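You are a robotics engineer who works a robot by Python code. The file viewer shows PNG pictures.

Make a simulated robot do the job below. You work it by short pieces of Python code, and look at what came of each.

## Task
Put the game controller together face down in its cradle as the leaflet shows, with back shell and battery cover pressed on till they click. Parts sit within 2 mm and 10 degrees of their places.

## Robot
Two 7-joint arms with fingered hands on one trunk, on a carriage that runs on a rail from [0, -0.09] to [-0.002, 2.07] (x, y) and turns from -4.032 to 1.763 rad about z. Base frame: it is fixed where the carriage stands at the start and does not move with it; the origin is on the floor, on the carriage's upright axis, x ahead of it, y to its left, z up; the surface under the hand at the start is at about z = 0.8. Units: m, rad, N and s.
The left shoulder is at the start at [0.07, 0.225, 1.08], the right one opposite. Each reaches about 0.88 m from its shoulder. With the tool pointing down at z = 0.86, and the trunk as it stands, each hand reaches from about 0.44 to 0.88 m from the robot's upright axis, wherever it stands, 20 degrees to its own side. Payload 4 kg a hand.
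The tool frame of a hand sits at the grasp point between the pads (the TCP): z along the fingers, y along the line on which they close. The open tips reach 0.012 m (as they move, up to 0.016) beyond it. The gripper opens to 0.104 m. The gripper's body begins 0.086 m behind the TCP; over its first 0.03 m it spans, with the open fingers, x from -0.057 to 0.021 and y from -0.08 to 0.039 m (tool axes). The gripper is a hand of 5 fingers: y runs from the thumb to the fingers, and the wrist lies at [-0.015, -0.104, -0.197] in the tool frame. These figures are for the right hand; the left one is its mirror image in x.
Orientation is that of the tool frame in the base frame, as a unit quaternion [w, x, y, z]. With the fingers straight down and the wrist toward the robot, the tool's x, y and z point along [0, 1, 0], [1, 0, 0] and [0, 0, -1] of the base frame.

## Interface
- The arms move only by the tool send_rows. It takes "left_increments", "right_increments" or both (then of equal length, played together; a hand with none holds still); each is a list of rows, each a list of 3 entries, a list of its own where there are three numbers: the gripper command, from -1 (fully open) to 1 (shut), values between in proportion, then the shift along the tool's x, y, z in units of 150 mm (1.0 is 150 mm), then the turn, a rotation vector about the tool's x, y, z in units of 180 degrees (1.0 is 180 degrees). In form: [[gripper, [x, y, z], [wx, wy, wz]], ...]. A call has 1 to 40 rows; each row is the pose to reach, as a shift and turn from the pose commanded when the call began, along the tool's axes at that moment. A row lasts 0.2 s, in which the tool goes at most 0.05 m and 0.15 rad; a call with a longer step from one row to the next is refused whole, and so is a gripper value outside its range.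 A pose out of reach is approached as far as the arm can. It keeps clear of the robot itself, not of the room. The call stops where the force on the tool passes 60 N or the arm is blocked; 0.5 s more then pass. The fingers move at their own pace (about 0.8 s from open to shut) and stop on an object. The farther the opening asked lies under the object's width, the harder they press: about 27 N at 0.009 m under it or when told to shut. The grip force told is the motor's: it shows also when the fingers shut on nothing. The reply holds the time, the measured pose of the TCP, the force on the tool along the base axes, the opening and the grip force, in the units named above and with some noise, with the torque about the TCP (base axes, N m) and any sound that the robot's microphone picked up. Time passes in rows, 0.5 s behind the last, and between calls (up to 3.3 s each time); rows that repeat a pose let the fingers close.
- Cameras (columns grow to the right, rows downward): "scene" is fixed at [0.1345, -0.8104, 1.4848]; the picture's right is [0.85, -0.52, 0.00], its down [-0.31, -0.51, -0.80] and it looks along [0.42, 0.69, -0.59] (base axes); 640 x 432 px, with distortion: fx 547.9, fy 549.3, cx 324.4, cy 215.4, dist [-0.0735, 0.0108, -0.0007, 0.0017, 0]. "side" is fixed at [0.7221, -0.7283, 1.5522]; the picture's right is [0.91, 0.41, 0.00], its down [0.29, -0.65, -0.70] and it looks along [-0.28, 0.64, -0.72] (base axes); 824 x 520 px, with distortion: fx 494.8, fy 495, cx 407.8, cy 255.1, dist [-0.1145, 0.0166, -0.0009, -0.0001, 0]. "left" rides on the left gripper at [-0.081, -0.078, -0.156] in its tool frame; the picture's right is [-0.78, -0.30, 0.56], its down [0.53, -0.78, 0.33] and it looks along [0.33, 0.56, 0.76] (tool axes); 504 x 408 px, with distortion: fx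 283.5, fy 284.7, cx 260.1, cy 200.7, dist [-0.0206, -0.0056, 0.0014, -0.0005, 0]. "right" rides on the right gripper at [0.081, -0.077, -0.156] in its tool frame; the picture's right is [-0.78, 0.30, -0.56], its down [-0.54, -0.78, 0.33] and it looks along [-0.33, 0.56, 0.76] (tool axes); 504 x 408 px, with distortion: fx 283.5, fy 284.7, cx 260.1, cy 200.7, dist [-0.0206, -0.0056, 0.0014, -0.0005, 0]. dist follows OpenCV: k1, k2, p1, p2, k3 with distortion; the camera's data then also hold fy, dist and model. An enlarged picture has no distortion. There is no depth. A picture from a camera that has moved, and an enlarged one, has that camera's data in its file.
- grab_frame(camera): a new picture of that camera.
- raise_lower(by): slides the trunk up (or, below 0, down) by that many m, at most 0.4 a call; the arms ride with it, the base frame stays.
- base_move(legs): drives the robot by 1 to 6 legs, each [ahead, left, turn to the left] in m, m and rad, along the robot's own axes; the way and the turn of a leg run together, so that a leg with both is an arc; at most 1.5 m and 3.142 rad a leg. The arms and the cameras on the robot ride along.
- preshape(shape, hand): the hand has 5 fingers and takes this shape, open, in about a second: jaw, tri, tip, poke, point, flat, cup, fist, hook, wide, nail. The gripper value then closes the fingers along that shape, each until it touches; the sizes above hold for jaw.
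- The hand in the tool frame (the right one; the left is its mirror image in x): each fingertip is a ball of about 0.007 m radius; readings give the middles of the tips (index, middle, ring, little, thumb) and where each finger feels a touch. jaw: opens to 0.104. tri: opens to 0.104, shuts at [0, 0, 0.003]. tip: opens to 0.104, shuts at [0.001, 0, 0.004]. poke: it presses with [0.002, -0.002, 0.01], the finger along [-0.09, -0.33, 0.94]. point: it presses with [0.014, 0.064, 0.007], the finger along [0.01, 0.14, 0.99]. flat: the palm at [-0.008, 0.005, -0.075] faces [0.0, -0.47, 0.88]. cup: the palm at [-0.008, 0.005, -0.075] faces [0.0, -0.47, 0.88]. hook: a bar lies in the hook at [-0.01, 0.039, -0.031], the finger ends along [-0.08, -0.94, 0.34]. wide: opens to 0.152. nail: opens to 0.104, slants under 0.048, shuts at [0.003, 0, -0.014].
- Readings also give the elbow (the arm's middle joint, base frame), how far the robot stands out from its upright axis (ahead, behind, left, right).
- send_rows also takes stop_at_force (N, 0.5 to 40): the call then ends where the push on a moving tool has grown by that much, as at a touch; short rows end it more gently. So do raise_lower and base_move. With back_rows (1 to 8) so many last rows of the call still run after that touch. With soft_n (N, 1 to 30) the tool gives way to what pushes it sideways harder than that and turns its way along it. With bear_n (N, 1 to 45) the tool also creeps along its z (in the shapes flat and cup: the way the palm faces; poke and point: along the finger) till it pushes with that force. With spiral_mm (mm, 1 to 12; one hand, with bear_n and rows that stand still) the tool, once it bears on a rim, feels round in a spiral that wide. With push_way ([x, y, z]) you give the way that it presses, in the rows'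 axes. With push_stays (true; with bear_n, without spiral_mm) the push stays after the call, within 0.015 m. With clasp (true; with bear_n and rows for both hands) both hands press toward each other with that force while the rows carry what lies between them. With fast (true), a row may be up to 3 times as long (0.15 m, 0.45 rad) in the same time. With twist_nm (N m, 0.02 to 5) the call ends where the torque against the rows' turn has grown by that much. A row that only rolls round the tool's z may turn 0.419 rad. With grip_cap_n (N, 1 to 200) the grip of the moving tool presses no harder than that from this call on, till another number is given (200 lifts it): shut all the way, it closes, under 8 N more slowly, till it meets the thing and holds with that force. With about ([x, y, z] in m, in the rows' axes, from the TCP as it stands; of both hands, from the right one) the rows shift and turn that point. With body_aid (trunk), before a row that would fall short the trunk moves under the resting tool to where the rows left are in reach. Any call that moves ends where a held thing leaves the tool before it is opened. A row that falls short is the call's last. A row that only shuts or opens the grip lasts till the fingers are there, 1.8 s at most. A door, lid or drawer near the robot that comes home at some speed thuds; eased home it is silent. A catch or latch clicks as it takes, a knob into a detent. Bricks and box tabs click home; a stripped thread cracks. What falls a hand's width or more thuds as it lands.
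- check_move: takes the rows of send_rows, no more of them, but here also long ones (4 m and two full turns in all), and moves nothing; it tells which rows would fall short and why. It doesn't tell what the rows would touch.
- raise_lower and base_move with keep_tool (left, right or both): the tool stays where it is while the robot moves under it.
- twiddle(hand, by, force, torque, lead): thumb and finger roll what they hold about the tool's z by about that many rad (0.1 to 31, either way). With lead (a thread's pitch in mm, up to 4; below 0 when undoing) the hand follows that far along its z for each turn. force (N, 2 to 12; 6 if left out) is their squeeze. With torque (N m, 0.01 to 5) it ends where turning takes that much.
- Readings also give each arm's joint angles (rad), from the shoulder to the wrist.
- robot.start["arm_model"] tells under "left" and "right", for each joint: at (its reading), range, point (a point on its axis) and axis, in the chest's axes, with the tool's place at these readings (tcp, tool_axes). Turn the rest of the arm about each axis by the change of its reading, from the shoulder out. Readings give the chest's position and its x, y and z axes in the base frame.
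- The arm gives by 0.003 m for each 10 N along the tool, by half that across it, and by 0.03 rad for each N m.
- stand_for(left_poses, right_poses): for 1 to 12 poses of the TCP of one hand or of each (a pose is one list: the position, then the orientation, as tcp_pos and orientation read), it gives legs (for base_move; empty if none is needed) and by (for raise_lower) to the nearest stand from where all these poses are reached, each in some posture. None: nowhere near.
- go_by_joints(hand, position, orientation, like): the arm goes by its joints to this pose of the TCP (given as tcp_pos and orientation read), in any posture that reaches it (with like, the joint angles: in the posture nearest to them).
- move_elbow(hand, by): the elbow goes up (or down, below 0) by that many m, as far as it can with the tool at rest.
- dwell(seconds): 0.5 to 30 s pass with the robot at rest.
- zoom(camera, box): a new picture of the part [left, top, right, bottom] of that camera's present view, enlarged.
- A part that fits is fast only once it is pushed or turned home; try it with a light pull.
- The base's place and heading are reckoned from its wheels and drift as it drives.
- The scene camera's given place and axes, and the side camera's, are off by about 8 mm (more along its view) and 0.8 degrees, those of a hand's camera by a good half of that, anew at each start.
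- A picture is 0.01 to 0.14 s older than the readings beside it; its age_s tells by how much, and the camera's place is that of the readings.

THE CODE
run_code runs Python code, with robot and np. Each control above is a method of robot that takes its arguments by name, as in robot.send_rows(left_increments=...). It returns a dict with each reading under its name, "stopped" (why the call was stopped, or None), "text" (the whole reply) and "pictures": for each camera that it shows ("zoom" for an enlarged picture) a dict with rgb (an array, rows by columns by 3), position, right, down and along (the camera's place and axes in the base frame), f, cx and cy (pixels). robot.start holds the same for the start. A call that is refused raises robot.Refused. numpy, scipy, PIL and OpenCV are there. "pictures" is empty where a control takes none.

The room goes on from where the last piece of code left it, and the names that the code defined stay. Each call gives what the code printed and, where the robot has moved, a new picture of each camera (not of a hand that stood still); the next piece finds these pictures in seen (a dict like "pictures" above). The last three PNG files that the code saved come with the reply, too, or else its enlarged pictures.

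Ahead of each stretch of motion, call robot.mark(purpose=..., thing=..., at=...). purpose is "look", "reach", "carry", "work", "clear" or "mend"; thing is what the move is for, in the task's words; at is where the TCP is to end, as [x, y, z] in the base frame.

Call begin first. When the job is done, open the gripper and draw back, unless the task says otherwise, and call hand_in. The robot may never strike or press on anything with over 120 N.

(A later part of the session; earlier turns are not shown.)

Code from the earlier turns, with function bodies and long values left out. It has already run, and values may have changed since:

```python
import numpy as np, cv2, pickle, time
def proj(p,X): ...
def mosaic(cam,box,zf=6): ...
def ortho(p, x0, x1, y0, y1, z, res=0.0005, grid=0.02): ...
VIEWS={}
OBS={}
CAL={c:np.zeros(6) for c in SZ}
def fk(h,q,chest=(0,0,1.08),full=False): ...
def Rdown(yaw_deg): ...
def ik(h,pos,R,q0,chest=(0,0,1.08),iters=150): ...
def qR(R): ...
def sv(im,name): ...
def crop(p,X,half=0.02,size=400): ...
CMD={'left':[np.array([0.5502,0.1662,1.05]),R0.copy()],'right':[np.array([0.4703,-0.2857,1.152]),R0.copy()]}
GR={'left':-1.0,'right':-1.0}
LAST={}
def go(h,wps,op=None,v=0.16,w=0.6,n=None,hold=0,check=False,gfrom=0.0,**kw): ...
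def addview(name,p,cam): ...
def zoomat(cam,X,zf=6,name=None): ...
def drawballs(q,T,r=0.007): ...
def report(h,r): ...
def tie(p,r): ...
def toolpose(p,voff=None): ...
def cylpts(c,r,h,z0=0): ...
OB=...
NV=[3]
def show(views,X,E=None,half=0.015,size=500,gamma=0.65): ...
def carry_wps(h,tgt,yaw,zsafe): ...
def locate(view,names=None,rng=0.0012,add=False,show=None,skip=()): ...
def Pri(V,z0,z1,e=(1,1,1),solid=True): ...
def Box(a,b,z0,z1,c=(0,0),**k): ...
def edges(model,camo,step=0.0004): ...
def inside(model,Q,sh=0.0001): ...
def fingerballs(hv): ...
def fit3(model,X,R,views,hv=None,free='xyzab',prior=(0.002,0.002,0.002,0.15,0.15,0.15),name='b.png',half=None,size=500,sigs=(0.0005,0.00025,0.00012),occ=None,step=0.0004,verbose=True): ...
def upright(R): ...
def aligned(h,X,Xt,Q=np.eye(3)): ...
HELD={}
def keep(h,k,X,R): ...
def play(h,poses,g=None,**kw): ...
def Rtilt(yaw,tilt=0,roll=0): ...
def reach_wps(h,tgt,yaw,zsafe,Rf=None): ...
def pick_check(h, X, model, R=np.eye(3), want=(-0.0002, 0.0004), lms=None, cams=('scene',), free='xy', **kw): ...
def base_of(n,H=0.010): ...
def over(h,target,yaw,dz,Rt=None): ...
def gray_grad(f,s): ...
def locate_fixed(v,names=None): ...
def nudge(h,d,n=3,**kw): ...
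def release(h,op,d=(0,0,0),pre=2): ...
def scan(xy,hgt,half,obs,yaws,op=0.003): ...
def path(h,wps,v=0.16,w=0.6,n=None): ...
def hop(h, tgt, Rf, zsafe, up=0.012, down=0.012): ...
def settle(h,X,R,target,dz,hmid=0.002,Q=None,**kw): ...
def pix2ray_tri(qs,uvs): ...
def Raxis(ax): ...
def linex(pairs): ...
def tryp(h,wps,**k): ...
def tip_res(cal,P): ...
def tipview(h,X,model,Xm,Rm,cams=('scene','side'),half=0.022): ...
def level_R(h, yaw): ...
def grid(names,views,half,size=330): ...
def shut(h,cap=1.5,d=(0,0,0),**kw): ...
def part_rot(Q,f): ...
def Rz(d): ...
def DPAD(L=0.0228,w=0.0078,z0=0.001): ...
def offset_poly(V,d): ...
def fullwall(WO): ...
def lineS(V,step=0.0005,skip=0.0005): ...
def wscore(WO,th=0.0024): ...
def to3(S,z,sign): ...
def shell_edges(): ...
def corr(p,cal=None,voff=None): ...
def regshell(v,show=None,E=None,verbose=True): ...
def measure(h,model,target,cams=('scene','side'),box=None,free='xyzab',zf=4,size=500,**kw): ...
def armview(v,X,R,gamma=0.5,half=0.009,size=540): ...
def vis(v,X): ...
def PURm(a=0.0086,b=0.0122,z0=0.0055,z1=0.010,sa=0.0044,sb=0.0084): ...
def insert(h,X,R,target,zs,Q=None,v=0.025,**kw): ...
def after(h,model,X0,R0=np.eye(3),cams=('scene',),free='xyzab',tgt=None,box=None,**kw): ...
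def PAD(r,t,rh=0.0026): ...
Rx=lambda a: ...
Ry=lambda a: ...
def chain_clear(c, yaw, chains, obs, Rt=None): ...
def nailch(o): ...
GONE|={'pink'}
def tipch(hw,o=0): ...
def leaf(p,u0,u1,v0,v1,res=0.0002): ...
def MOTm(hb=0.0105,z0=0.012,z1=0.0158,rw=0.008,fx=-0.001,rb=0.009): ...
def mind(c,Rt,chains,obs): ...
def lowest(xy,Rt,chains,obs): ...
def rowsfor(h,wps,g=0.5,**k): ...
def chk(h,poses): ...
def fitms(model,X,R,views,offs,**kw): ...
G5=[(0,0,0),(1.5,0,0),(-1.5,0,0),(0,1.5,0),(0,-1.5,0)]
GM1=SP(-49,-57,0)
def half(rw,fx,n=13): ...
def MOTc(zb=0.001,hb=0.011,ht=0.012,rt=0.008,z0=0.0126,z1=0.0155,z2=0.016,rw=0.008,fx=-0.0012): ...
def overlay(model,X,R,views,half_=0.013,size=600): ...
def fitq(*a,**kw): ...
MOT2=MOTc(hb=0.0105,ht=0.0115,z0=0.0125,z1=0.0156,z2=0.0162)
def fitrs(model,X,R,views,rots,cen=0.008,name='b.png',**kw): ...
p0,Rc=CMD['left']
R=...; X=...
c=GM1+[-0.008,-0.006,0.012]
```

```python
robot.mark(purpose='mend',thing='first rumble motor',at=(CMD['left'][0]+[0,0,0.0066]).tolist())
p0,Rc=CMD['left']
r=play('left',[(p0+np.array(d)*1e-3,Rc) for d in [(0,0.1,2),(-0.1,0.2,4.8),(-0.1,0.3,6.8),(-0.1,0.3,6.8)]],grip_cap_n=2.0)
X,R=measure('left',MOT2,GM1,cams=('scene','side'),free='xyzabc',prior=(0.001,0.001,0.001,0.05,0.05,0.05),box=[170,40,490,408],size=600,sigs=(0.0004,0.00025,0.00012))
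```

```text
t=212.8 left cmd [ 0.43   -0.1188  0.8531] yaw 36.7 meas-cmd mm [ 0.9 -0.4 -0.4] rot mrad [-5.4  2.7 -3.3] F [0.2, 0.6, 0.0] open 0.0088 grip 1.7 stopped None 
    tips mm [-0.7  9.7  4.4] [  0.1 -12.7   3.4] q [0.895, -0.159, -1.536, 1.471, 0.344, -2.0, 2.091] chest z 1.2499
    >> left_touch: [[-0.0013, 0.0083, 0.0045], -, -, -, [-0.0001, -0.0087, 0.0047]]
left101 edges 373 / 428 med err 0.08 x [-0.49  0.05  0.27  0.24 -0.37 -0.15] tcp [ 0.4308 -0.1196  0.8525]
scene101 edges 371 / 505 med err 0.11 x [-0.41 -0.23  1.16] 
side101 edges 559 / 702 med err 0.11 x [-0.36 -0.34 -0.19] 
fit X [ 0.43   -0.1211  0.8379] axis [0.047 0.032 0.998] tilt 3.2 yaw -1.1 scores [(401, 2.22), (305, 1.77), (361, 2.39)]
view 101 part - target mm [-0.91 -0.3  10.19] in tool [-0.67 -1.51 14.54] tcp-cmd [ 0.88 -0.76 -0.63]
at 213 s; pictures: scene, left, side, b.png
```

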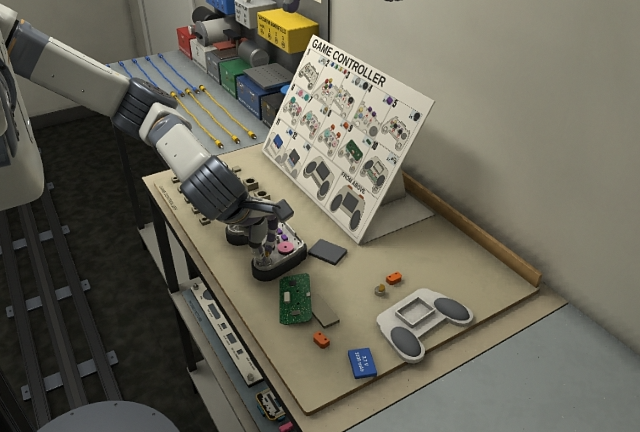

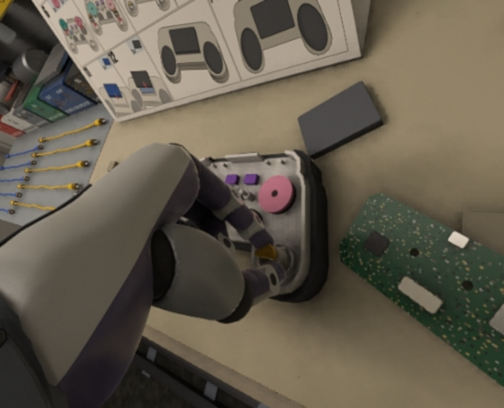

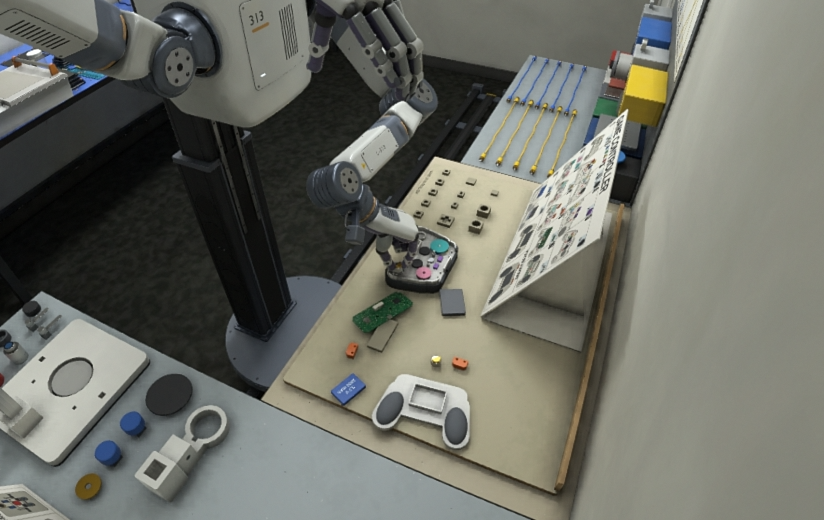

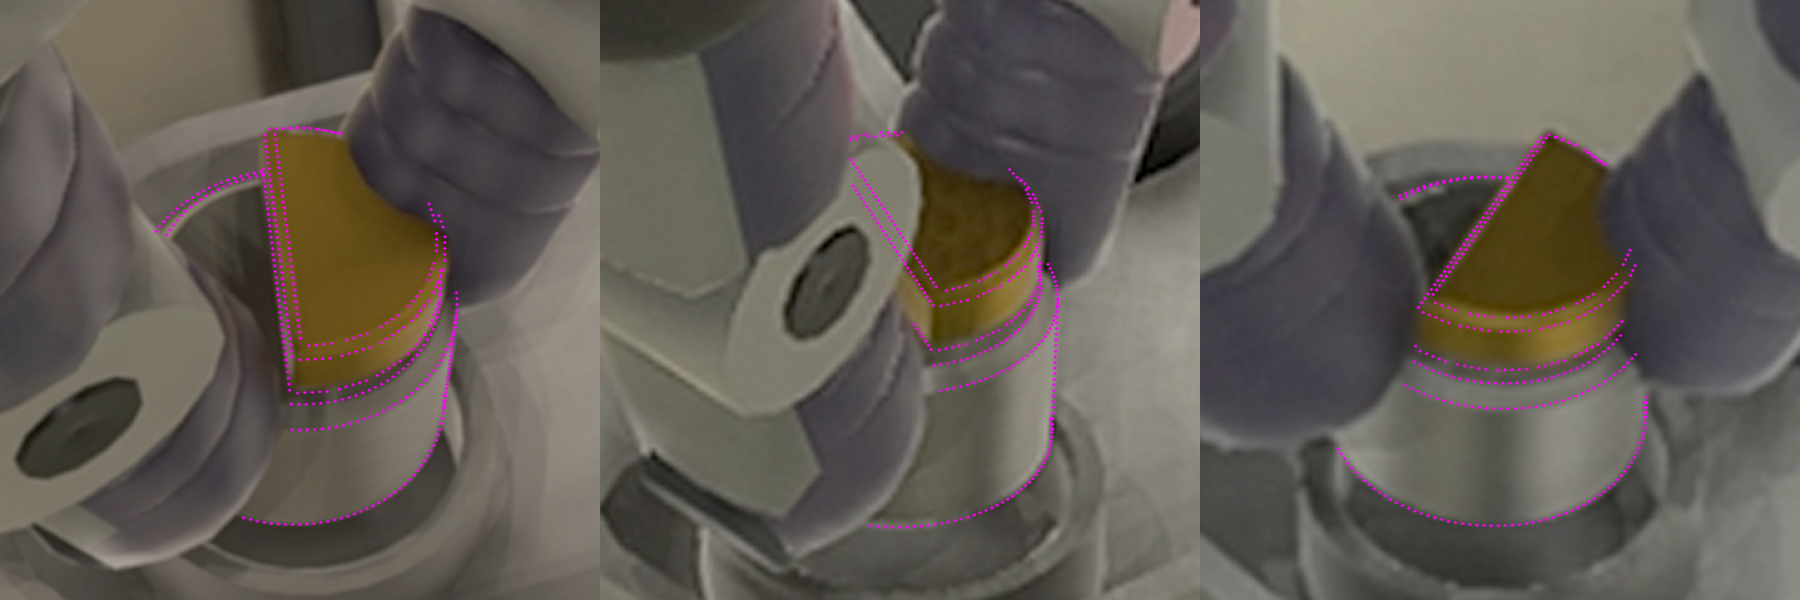

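```python
robot.mark(purpose='carry',thing='first rumble motor',at=CMD['left'][0].tolist())
r=release('left',0.026,(0.7,0.2,0.2),pre=2)
X,R=after('left',MOT2,GM1,cams=('scene','side'),free='xyzabc',box=[170,40,490,408],size=600,prior=(0.001,0.001,0.002,0.1,0.1,0.3))
```

```text
t=214.4 left cmd [ 0.4307 -0.1186  0.8533] yaw 36.7 meas-cmd mm [ 0.2 -0.8 -0.5] rot mrad [-5.4  2.7 -3.3] F [-0.6, 0.4, -0.2] open 0.0247 grip 0.0 stopped None 
    tips mm [ 0.5 20.2  4. ] [  0.2 -20.    2.8] q [0.897, -0.159, -1.536, 1.47, 0.344, -2.0, 2.091] chest z 1.2499
    >> left_mean force: [0.04, -0.11, 0.11] | right_mean force: [-0.14, 0.15, -0.01]
left102 edges 374 / 459 med err 0.09 x [-0.55 -0.27 -0.37 -0.04 -0.51 -0.21] tcp [ 0.4307 -0.1199  0.8526]
scene102 edges 379 / 499 med err 0.09 x [-0.35 -0.25  0.83] 
side102 edges 530 / 645 med err 0.10 x [-0.33 -0.25 -0.6 ] 
fit X [ 0.4313 -0.1208  0.8274] axis [-0.023  0.008  1.   ] tilt 1.4 yaw 0.8 scores [(525, 2.28), (438, 2.02), (567, 2.22)]
view 102 off mm [ 0.43 -0.04 -0.38]
at 214 s; pictures: scene, left, side, b.png
```

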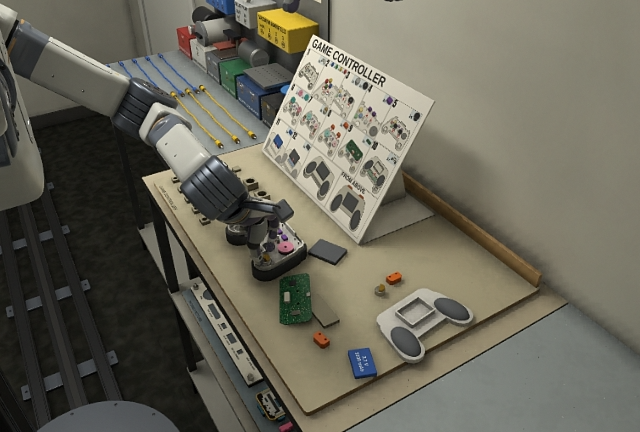

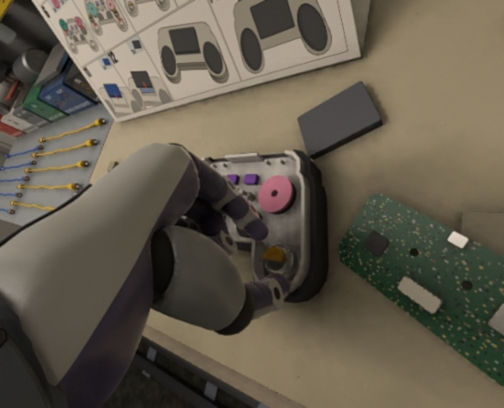

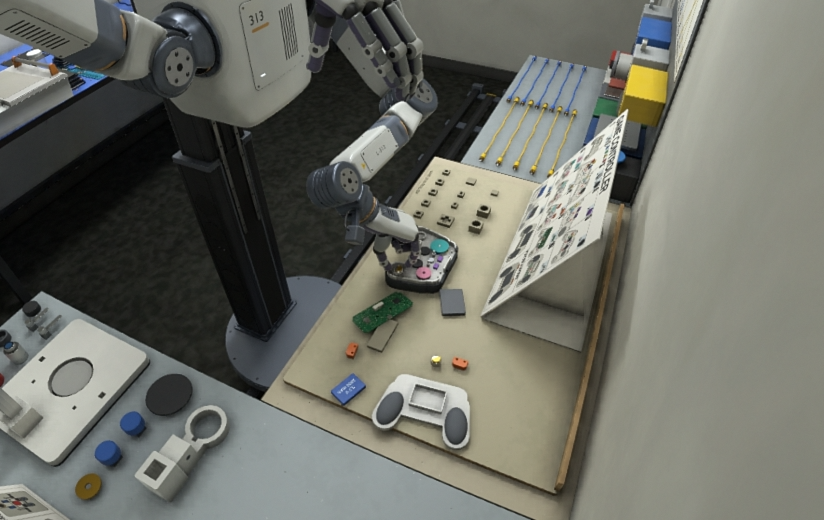

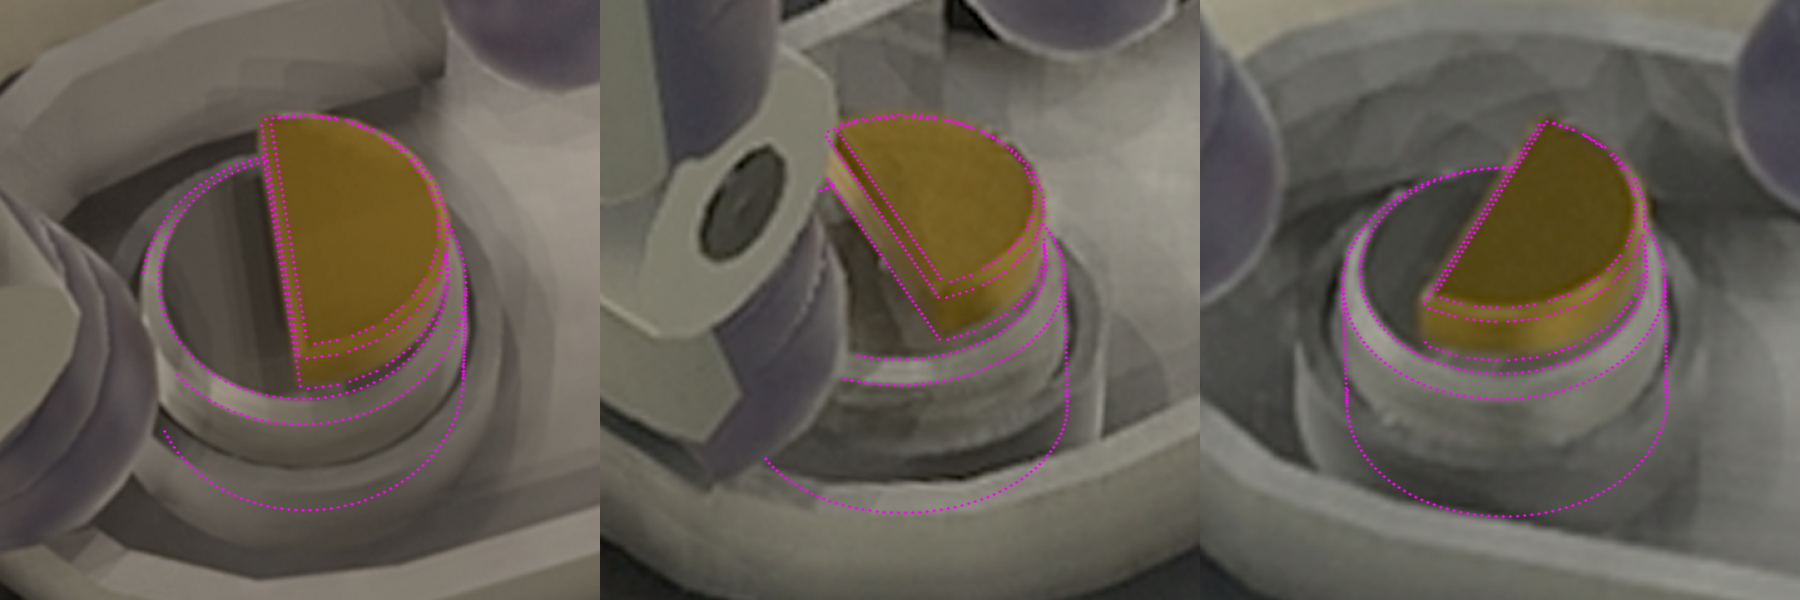

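```python
GONE|={'m2'}; OB['mot-1']=cylpts((-0.049,-0.057),0.009,0.016)
addview('sideC',mosaic('side',[320,280,490,455],6),'side'); addview('sceneC',mosaic('scene',[265,230,485,385],6),'scene')
p=addview('left102m',mosaic('left',[170,40,504,408],4),'left'); tie(p,LAST['r']); regshell('left102m')
sv(np.hstack([ortho(corr(VIEWS[v]),0.39,0.70,-0.47,-0.09,0.821,0.0004,0.02) for v in ['sideC','sceneC']]),'a.png')
```

```text
left102m edges 346 / 402 med err 0.08 x [-0.5  -0.2  -0.38 -0.05 -0.53 -0.17] tcp [ 0.4307 -0.1199  0.8526]
at 214 s; pictures: a.png
```

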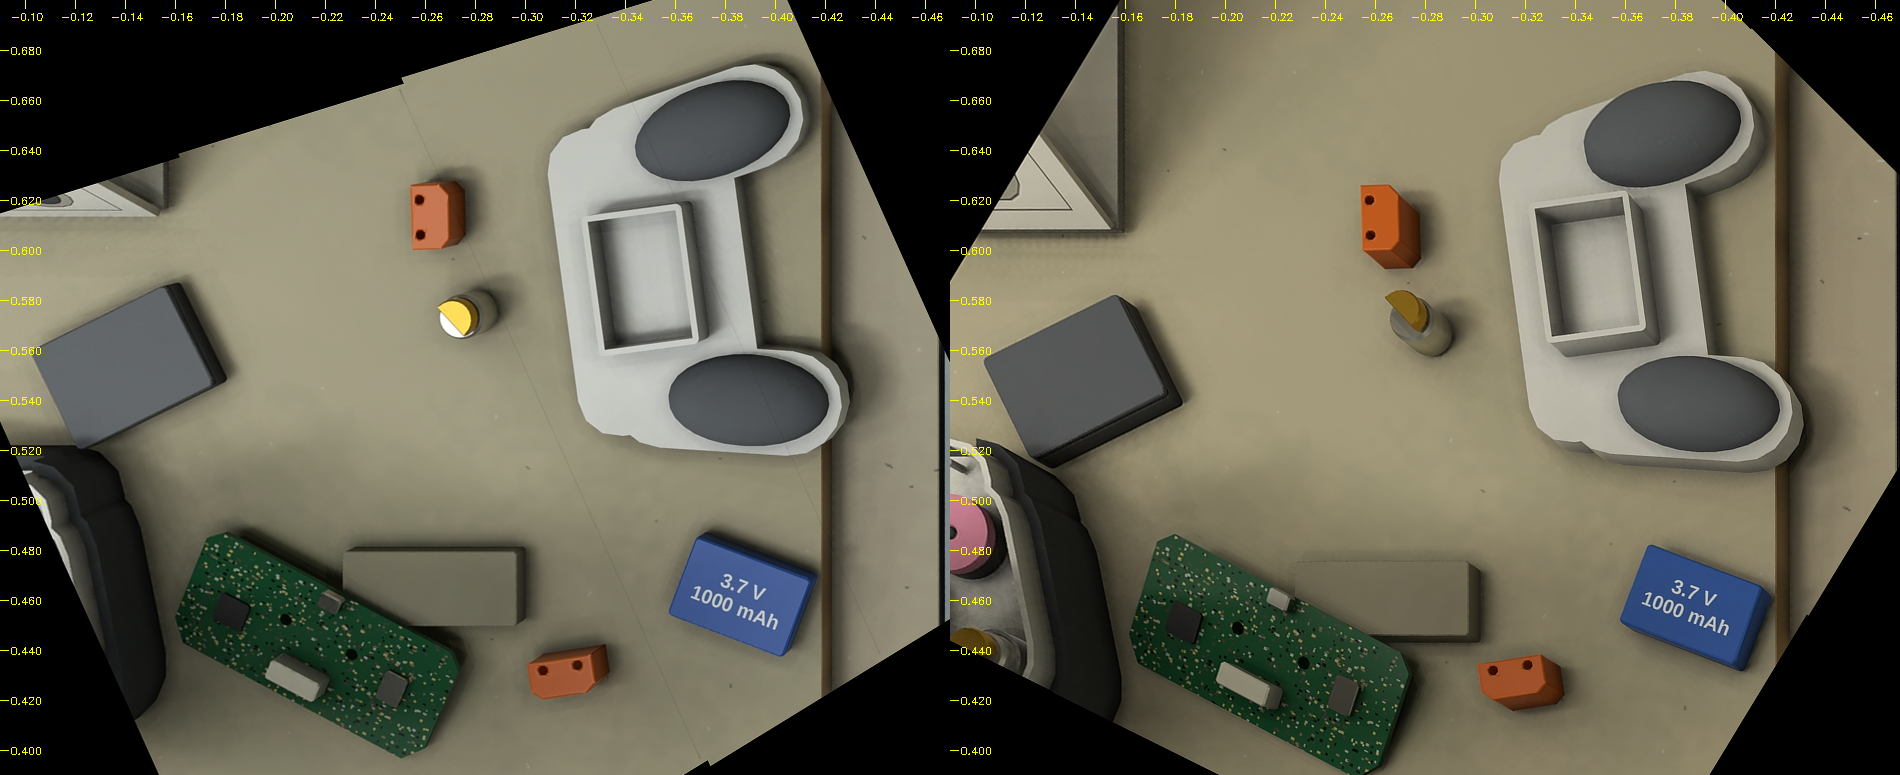

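```python
XM2,RM2=fitms(MOT2,np.array([0.5731,-0.2737,0.8096]),Rz(-45.9),['sceneM2','sideM2'],[(0,0,0),(0,0,0.7)],free='xyzc',name=None)
Rp=Rdown(-68)
tgt=np.array([XM2[0],XM2[1],0.8096+0.0128])-Rp@np.array([-0.0004,-0.0001,0]); print(tgt)
robot.mark(purpose='reach',thing='second rumble motor',at=tgt.tolist())
r=go('left',hop('left',tgt,Rp,0.872,up=0.014,down=0.018),op=0.029,gfrom=0.15,hold=2,check=True)
def pick2(h,X,R,model,want=(-0.0004,-0.0001),cams=('scene','side'),half=0.028,free='xyc',lms=None,offs=G5,box=None,zc=0.0036):
    r=LAST['r']; k=NV[0]; NV[0]+=1; hv=h+str(k)
    p=addview(hv,mosaic(h,box,4),h) if box else zoomat(h,X,3,hv)
    tie(p,r)
    if lms: locate(hv,lms,rng=0.002)
    for c in cams: zoomat(c,X,6,c+str(k))
    Xh,Rh=fitms(model,X,R,[hv],offs,hv=hv,free=free,name=None)
    t,Rt=toolpose(p); it=Rt.T@(Xh-t); up=Rt.T@np.array([0,0,1.]); it0=it-up*((it[2]-zc)/up[2])
    d=Rt@np.array([it0[0]-want[0],it0[1]-want[1],0]); d[2]=0
    print('view',k,'part in tool mm',(it*1e3).round(2),'seen-known',((Xh-X)*1e3).round(2),'tcp',t,'shift mm',(d*1e3).round(2))
    HELD[h]=(Rt.T@(Xh-d-t),Rt.T@Rh); T=t+p['tips']@Rt.T; ims=[]
    for v in [hv]+[c+str(k) for c in cams]:
        q=crop(VIEWS[v],t+Rt@[0,0,0.004],half,550); q['rgb']=(255*(q['rgb']/255.)**0.75).astype(np.uint8); im=drawballs(q,T[[0,4]])
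        P,_=edges(model,Rh.T@(q['position']-Xh),0.0008)
        for u,w in proj(q,(Xh if v==hv else X)+P@Rh.T): cv2.circle(im,(int(u*16),int(w*16)),12,(255,0,255),-1,cv2.LINE_AA,4)
        ims.append(im)
    sv(np.hstack(ims),'a.png'); return d,Xh,Rh
if r: d,Xh,Rh=pick2('left',XM2,RM2,MOT2)
```

```text
[(2.52, [0.1, -0.1, 0.0]), (2.52, [0.1, -0.1, 0.0])]
fit X [ 0.5732 -0.2738  0.8096] axis [0. 0. 1.] tilt 0.0 yaw -45.3 scores [(555, 2.22), (601, 2.8)]
[ 0.5736 -0.2737  0.8224]
NOT MOVED: left hand would fall short: row 18, 19, 20, 21, 22, 23, 24 (row 18: the arm would meet the robot's body; short by 0.015 m and 0.052 rad; the last pose is in reach with the trunk moved by -0.1 m; with body_aid the robot looks for a place from which the rows are in reach)
left fingertips at the last pose, as now bent (base frame): [[0.582, -0.293, 0.818], [0.581, -0.269, 0.87], [0.595, -0.259, 0.878], [0.605, -0.254, 0.884], [0.567, -0.256, 0.819]]
at 214 s; pictures: scene, side
```

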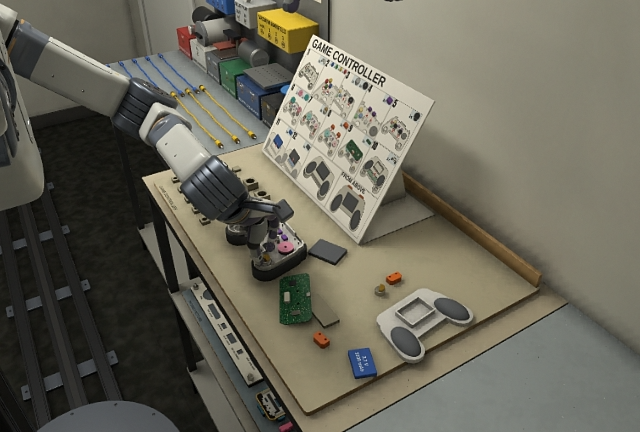

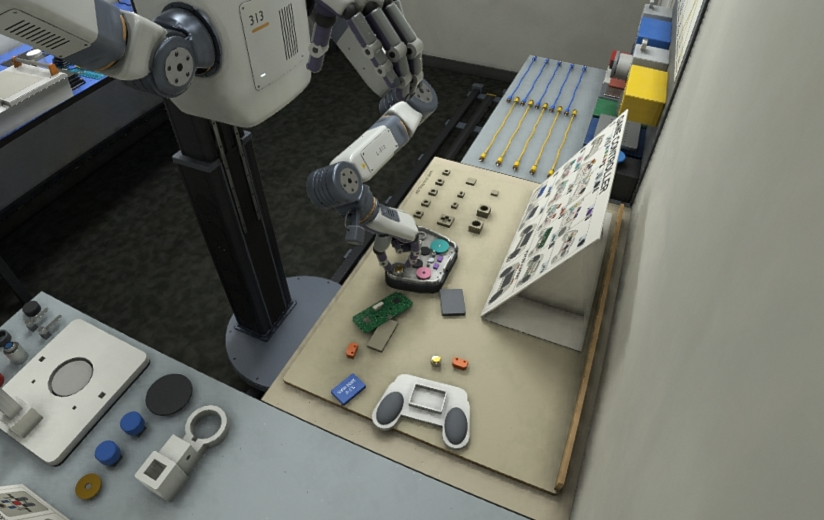

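```python
def yawscan(h,pos,cz,q0,roll=0,tilt=0,step=10,start=None,shift=(0,0)):
    out={}; start=(-50 if h=='left' else 50) if start is None else start
    for sg in (1,-1):
        q=np.array(q0)
        for yw in np.arange(start,start+sg*200,sg*step):
            q,e,m,el=ik(h,np.array(pos),Rtilt(yw,tilt,roll),q,(shift[0],shift[1],cz),iters=60)
            if e>0.002: break
            out[int(yw)]=(round(m,2),q.round(2),el.round(2))
    return out
qL=[1.15,0.3,-1.8,1.6,0.9,-0.9,0.3]; qR_=[1.15,0.3,-1.8,1.6,0.9,-0.9,0.3]
for nm,pos in [('motor2',(0.573,-0.274,0.8224)),('or1',(0.613,-0.262,0.8224)),('or2',(0.429,-0.314,0.8224)),('pcb',(0.444,-0.214,0.824)),('back',(0.588,-0.348,0.83)),('batt',(0.46,-0.385,0.8224)),('cover',(0.553,-0.14,0.8224)),('cradle',(0.49,-0.064,0.85)),('ring+',(0.431,-0.007,0.85))]:
    s=''
    for h,q0 in (('left',qL),('right',qR_)):
        for cz in (1.25,1.12):
            o=yawscan(h,pos,cz,q0); s+=f' | {h} {cz}: '+(f'{min(o)}..{max(o)}' if o else 'none')
    print(nm,s)
```

```text
motor2  | left 1.25: none | left 1.12: -80..-20 | right 1.25: -140..180 | right 1.12: -130..200
or1  | left 1.25: none | left 1.12: -60..-30 | right 1.25: -140..120 | right 1.12: -140..180
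or2  | left 1.25: -90..-40 | left 1.12: -110..-40 | right 1.25: -110..220 | right 1.12: -100..220
pcb  | left 1.25: -140..20 | left 1.12: -150..20 | right 1.25: -100..240 | right 1.12: -90..240
back  | left 1.25: none | left 1.12: none | right 1.25: -140..120 | right 1.12: -140..180
batt  | left 1.25: none | left 1.12: none | right 1.25: -130..200 | right 1.12: -120..200
cover  | left 1.25: -120..40 | left 1.12: -140..50 | right 1.25: -120..210 | right 1.12: -110..220
cradle  | left 1.25: -230..100 | left 1.12: -240..100 | right 1.25: -90..240 | right 1.12: -90..240
ring+  | left 1.25: -240..70 | left 1.12: -240..80 | right 1.25: -70..240 | right 1.12: -80..240
at 214 s; pictures: none, as the robot has not moved
```

```python
qc=np.array(LAST['r']['right_joint angles']); cz=LAST['r']['chest position'][2]
print(fk('right',qc,(0,0,cz))[0])
def leafd(P):
    # distance of points to the leaflet's board
    P=np.atleast_2d(P); v=np.clip((P[:,0]-0.613)*0.5+(P[:,2]-0.81)*0.866,0,0.31); y=np.clip(P[:,1],-0.147,0.28)
    return np.linalg.norm(P-np.c_[0.613+v*0.5,y,0.81+v*0.866],axis=1)
for like in ([1.15,0.3,-1.8,1.6,0.9,-0.9,0.3],[0.93,0.66,-0.97,2.12,0.95,-1.37,0.43],[0.6,0.9,-0.8,1.9,0.9,-1.3,0.7]):
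    q,e,m,el=ik('right',np.array([0.555,-0.28,0.93]),Rdown(-20),like,(0,0,cz)); print(q.round(2),round(e,4),round(m,2),el.round(2))
    T=[fk('right',qc+(q-qc)*s,(0,0,cz),True) for s in np.linspace(0,1,11)]
    print('  tcp',[t[0].round(2).tolist() for t in T]); print('  leaflet',[round(float(leafd(np.vstack([t[0],t[2][4:],t[0]+t[1]@[0.081,-0.077,-0.156]])).min()),2) for t in T])
for nm,pos in [('cradle',(0.51,-0.064,0.85)),('or1',(0.613,-0.262,0.8224)),('or2',(0.429,-0.314,0.8224))]:
    o=yawscan('right',pos,cz,q,start=0,step=30)
    for yw in sorted(o): print(nm,yw,*o[yw])
```

```text
[ 0.4703 -0.2858  1.3218]
[ 1.11  1.01 -1.38  1.96  0.63 -1.32  1.4 ] 0.0 0.56 [ 0.25 -0.5   1.16]
  tcp [[0.47, -0.29, 1.32], [0.47, -0.36, 1.3], [0.47, -0.43, 1.26], [0.47, -0.47, 1.21], [0.47, -0.49, 1.15], [0.48, -0.48, 1.1], [0.49, -0.46, 1.04], [0.5, -0.43, 1.0], [0.52, -0.38, 0.96], [0.54, -0.33, 0.94], [0.55, -0.28, 0.93]]
  leaflet [0.41, 0.43, 0.45, 0.46, 0.45, 0.43, 0.39, 0.34, 0.28, 0.23, 0.17]
[ 0.99  0.99 -1.24  1.96  0.6  -1.36  1.34] 0.0 0.56 [ 0.24 -0.5   1.15]
  tcp [[0.47, -0.29, 1.32], [0.47, -0.36, 1.3], [0.47, -0.42, 1.26], [0.47, -0.46, 1.21], [0.47, -0.48, 1.16], [0.48, -0.48, 1.1], [0.49, -0.47, 1.05], [0.5, -0.43, 1.0], [0.52, -0.39, 0.97], [0.54, -0.34, 0.94], [0.55, -0.28, 0.93]]
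  leaflet [0.41, 0.43, 0.44, 0.45, 0.45, 0.43, 0.39, 0.34, 0.29, 0.23, 0.17]
[ 0.98  0.99 -1.22  1.96  0.6  -1.36  1.34] 0.0 0.56 [ 0.24 -0.5   1.14]
  tcp [[0.47, -0.29, 1.32], [0.47, -0.36, 1.3], [0.47, -0.42, 1.26], [0.47, -0.46, 1.21], [0.47, -0.48, 1.16], [0.48, -0.48, 1.1], [0.49, -0.47, 1.05], [0.5, -0.43, 1.0], [0.52, -0.39, 0.97], [0.54, -0.34, 0.94], [0.56, -0.28, 0.93]]
  leaflet [0.41, 0.43, 0.44, 0.45, 0.45, 0.43, 0.39, 0.34, 0.29, 0.23, 0.17]
cradle -90 0.1 [ 1.38  0.09 -1.93  1.35  1.3  -1.79  2.9 ] [ 0.4  -0.24  1.18]
cradle -60 0.24 [ 1.31  0.21 -1.86  1.59  0.92 -1.77  2.54] [ 0.39 -0.28  1.16]
cradle -30 0.3 [ 1.07  0.39 -1.61  1.79  0.47 -1.7   1.96] [ 0.35 -0.34  1.1 ]
cradle 0 0.61 [ 0.91  0.54 -1.43  1.89  0.34 -1.4   1.38] [ 0.31 -0.38  1.07]
cradle 30 0.63 [ 0.93  0.66 -1.41  1.88  0.56 -1.01  0.83] [ 0.3  -0.42  1.08]
cradle 60 0.76 [ 1.    0.7  -1.44  1.75  1.09 -0.77  0.02] [ 0.3  -0.43  1.1 ]
cradle 90 0.97 [ 0.99  0.62 -1.34  1.54  1.58 -0.97 -0.85] [ 0.31 -0.41  1.1 ]
cradle 120 0.69 [ 1.03  0.47 -1.3   1.3   1.75 -1.31 -1.42] [ 0.34 -0.36  1.09]
cradle 150 0.46 [ 1.18  0.31 -1.5   1.07  1.88 -1.54 -1.91] [ 0.37 -0.31  1.12]
cradle 180 0.3 [ 1.28  0.15 -1.72  0.94  1.91 -1.71 -2.36] [ 0.39 -0.26  1.15]
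or1 -120 0.24 [ 1.24  0.26 -1.69  0.75  1.18 -1.76  2.64] [ 0.38 -0.29  1.14]
or1 -90 0.28 [ 1.14  0.43 -1.53  1.12  0.8  -1.73  2.34] [ 0.36 -0.35  1.12]
or1 -60 0.41 [ 0.95  0.56 -1.29  1.39  0.45 -1.6   1.88] [ 0.31 -0.39  1.08]
or1 -30 0.71 [ 0.85  0.7  -1.2   1.54  0.39 -1.29  1.44] [ 0.28 -0.43  1.08]
or1 0 0.96 [ 0.88  0.83 -1.27  1.56  0.6  -0.89  0.95] [ 0.26 -0.46  1.1 ]
or1 30 1.08 [ 0.96  0.88 -1.34  1.43  1.18 -0.63  0.06] [ 0.26 -0.47  1.12]
or1 60 1.11 [ 0.9   0.77 -1.13  1.18  1.68 -0.89 -0.93] [ 0.28 -0.45  1.1 ]
or1 90 0.69 [ 0.97  0.58 -1.02  0.83  1.74 -1.32 -1.57] [ 0.32 -0.4   1.09]
or1 120 0.1 [ 1.18  0.24 -1.13  0.13  1.69 -1.66 -2.28] [ 0.38 -0.29  1.13]
or2 -90 0.13 [ 0.96  0.88 -1.54  1.91  0.75 -1.88  2.67] [ 0.26 -0.47  1.12]
or2 -60 0.27 [ 0.62  0.97 -1.22  2.06  0.35 -1.74  2.1 ] [ 0.2  -0.5   1.09]
or2 -30 0.37 [ 0.5   1.13 -1.17  2.14  0.23 -1.34  1.7 ] [ 0.15 -0.53  1.11]
or2 0 0.4 [ 0.58  1.29 -1.29  2.12  0.28 -0.85  1.3 ] [ 0.14 -0.55  1.16]
or2 30 0.52 [ 0.69  1.36 -1.36  2.    0.79 -0.45  0.46] [ 0.13 -0.55  1.18]
or2 60 0.69 [ 0.74  1.31 -1.33  1.82  1.75 -0.56 -0.86] [ 0.14 -0.55  1.18]
or2 90 0.87 [ 0.65  1.17 -1.09  1.64  1.9  -1.02 -1.43] [ 0.17 -0.53  1.14]
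or2 120 0.62 [ 0.78  1.03 -1.14  1.49  1.86 -1.39 -1.82] [ 0.21 -0.51  1.12]
or2 150 0.45 [ 1.05  0.93 -1.49  1.42  1.85 -1.56 -2.2 ] [ 0.26 -0.49  1.14]
or2 180 0.36 [ 1.22  0.83 -1.74  1.44  1.76 -1.64 -2.54] [ 0.3  -0.46  1.16]
at 214 s; pictures: none, as the robot has not moved
```

```python
PK=np.array([0.475,0.16,0.888])
robot.mark(purpose='clear',thing='first rumble motor',at=PK.tolist())
p0,R0_=CMD['left']
r=go('left',[(p0+[0,0,0.014],R0_,0.3),(p0+[0.004,0.03,0.034],25),(PK,-78)],check=True,w=0.65,v=0.18)
if r:
    robot.mark(purpose='reach',thing='second rumble motor',at=[float(XM2[0]),float(XM2[1]),0.8224])
    r=robot.preshape(shape='tip',hand='right'); GR['right']=-1.0
    hp=np.array([0.566,-0.276,0.905]); Rh_=Rdown(-38)
    q,e,m,el=ik('right',hp,Rh_,[0.93,0.66,-0.97,2.12,0.95,-1.37,0.43],(0,0,cz)); print(q.round(2),el)
    r=robot.go_by_joints(hand='right',position=hp.tolist(),orientation=[float(a) for a in qR(Rh_)],like=[float(a) for a in q])
    CMD['right']=[hp.copy(),Rh_]; report('right',r); print(r['text'][-500:])
```

```text
t=218.6 left cmd [0.475 0.16  0.888] yaw -78.0 meas-cmd mm [ 2.5 -1.6 -0.6] rot mrad [-6.4  3.4 -5.1] F [-0.4, -0.3, -0.1] open 0.0251 grip 0.0 stopped None 
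    tips mm [ 0.5 20.2  4. ] [  0.2 -20.    2.8] q [1.527, 0.923, -2.025, 1.826, 1.901, -0.553, -0.764] chest z 1.2498
[ 1.14  0.88 -1.47  1.85  0.6  -1.5   1.71] [ 0.2817 -0.4743  1.1548]
t=223.5 right cmd [ 0.566 -0.276  0.905] yaw -38.0 meas-cmd mm [0.5 0.2 1. ] rot mrad [-0.9  1.8 -2.6] F [0.4, 0.5, 0.0] open 0.1043 grip 0.1 stopped None 
    tips mm [-0.3 57.9  2.1] [ -0.2 -60.1   2. ] q [1.173, 0.88, -1.508, 1.843, 0.613, -1.485, 1.73] chest z 1.2504
fingertips: [[-0.0003, 0.0579, 0.0021], [-0.0092, -0.004, -0.0474], [-0.0248, -0.0064, -0.0547], [-0.0371, -0.0078, -0.0605], [-0.0002, -0.0601, 0.002]]
right_joint angles: [1.173, 0.88, -1.508, 1.843, 0.613, -1.485, 1.73]
right_elbow: [0.2861, -0.4759, 1.1596]
trunk travel left (down, up): [-0.744, 0.196]
robot x, y, heading: [-0.0008, 0.0034, -0.001]
stands out: [0.623, 0.228, 2.29, 0.543]
chest position: [-0.0002, 0.0006, 1.2504]
chest axes: [[1.0, 0.0, 0.0], [0.0, 1.0, 0.0], [0.0, 0.0, 1.0]]
at 223 s; pictures: scene, right, left, side
```

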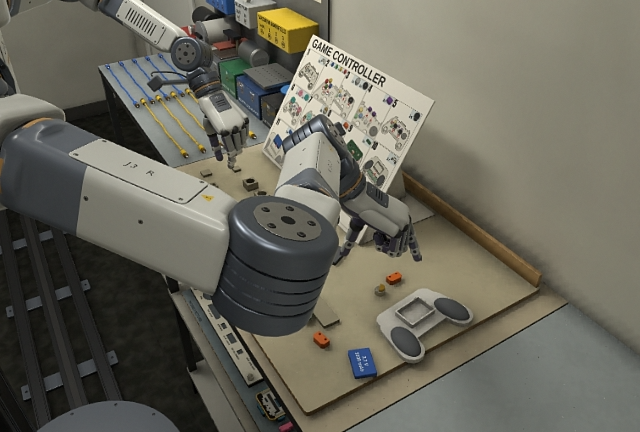

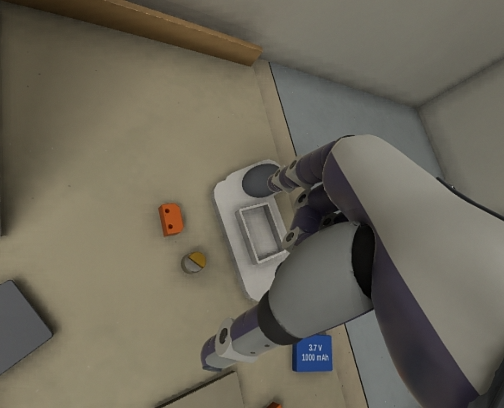

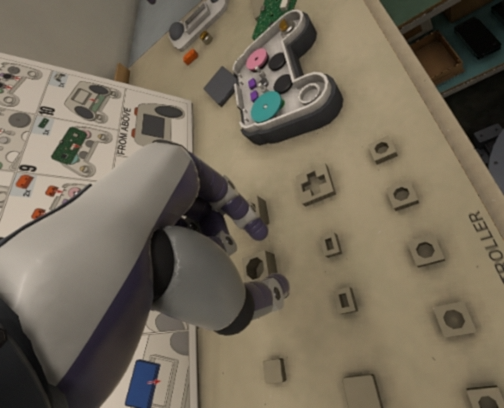

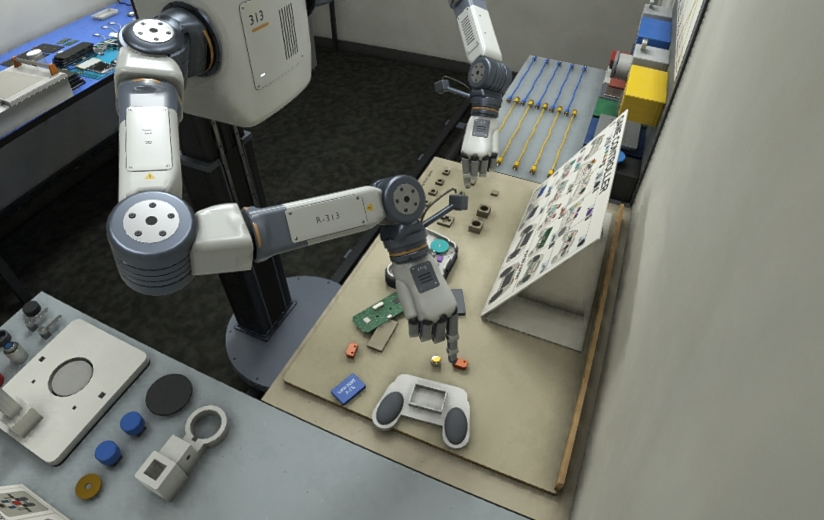

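```python
print(CAL); print(sorted({k[0] for k in OBS})); print([k for k in OBS if k[0].startswith('right')])
p=addview('rightC',mosaic('right',[0,130,345,408],5),'right'); tie(p,r)
p=addview('leftP',mosaic('left',[160,0,504,408],5),'left'); tie(p,r)
locate('leftP',['h1','h2','h3','h5','xh','r1','r2','m1','o1a','o1b','oct1'],rng=0.002,add=False); regshell('leftP')
locate('rightC',['o1a','o1b'],rng=0.004)
sv(VIEWS['rightC']['rgb'],'a.png')
```

```text
{'scene': array([ 0.0002, -0.0021,  0.0027, -0.0034,  0.0002,  0.0046]), 'side': array([-0.0076,  0.0011,  0.0042, -0.0005, -0.0036,  0.0009]), 'left': array([-0.0015,  0.002 , -0.0011, -0.0011, -0.0002,  0.0056]), 'right': array([ 0.0078, -0.0067,  0.0086,  0.0021,  0.0035,  0.0106])}
['left0', 'left1', 'left10m', 'left11', 'left2', 'left21m', 'left30', 'leftB', 'right0', 'rightB', 'scene0', 'scene2', 'scene29', 'scene30', 'side0', 'side2', 'side29', 'side30']
[('right0', 'cross'), ('right0', 'o1a'), ('right0', 'o1b'), ('right0', 'o2a'), ('right0', 'o2b'), ('rightB', 'o1a'), ('rightB', 'o1b'), ('rightB', 'o2a'), ('rightB', 'o2b'), ('rightB', 'pcbh1'), ('rightB', 'pcbh2')]
leftP landmarks {'h2': 0.17, 'h3': 0.03, 'xh': 0.04, 'r1': 0.02, 'r2': 0.11, 'o1a': 0.04, 'o1b': 0.03, 'oct1': 0.04} voff [ 0.57  0.18  1.07 -0.25  0.54  0.24] tcp [0.4772 0.1587 0.8873]
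leftP edges 773 / 954 med err 0.10 x [1.58 0.5  1.03 0.13 0.43 0.39] tcp [0.4776 0.1585 0.8875]
rightC landmarks {'o1a': 0.02, 'o1b': 0.04} voff [-0.08 -0.27 -0.1   1.04 -0.43  0.4 ] tcp [ 0.5675 -0.2763  0.9062]
at 223 s; pictures: a.png
```

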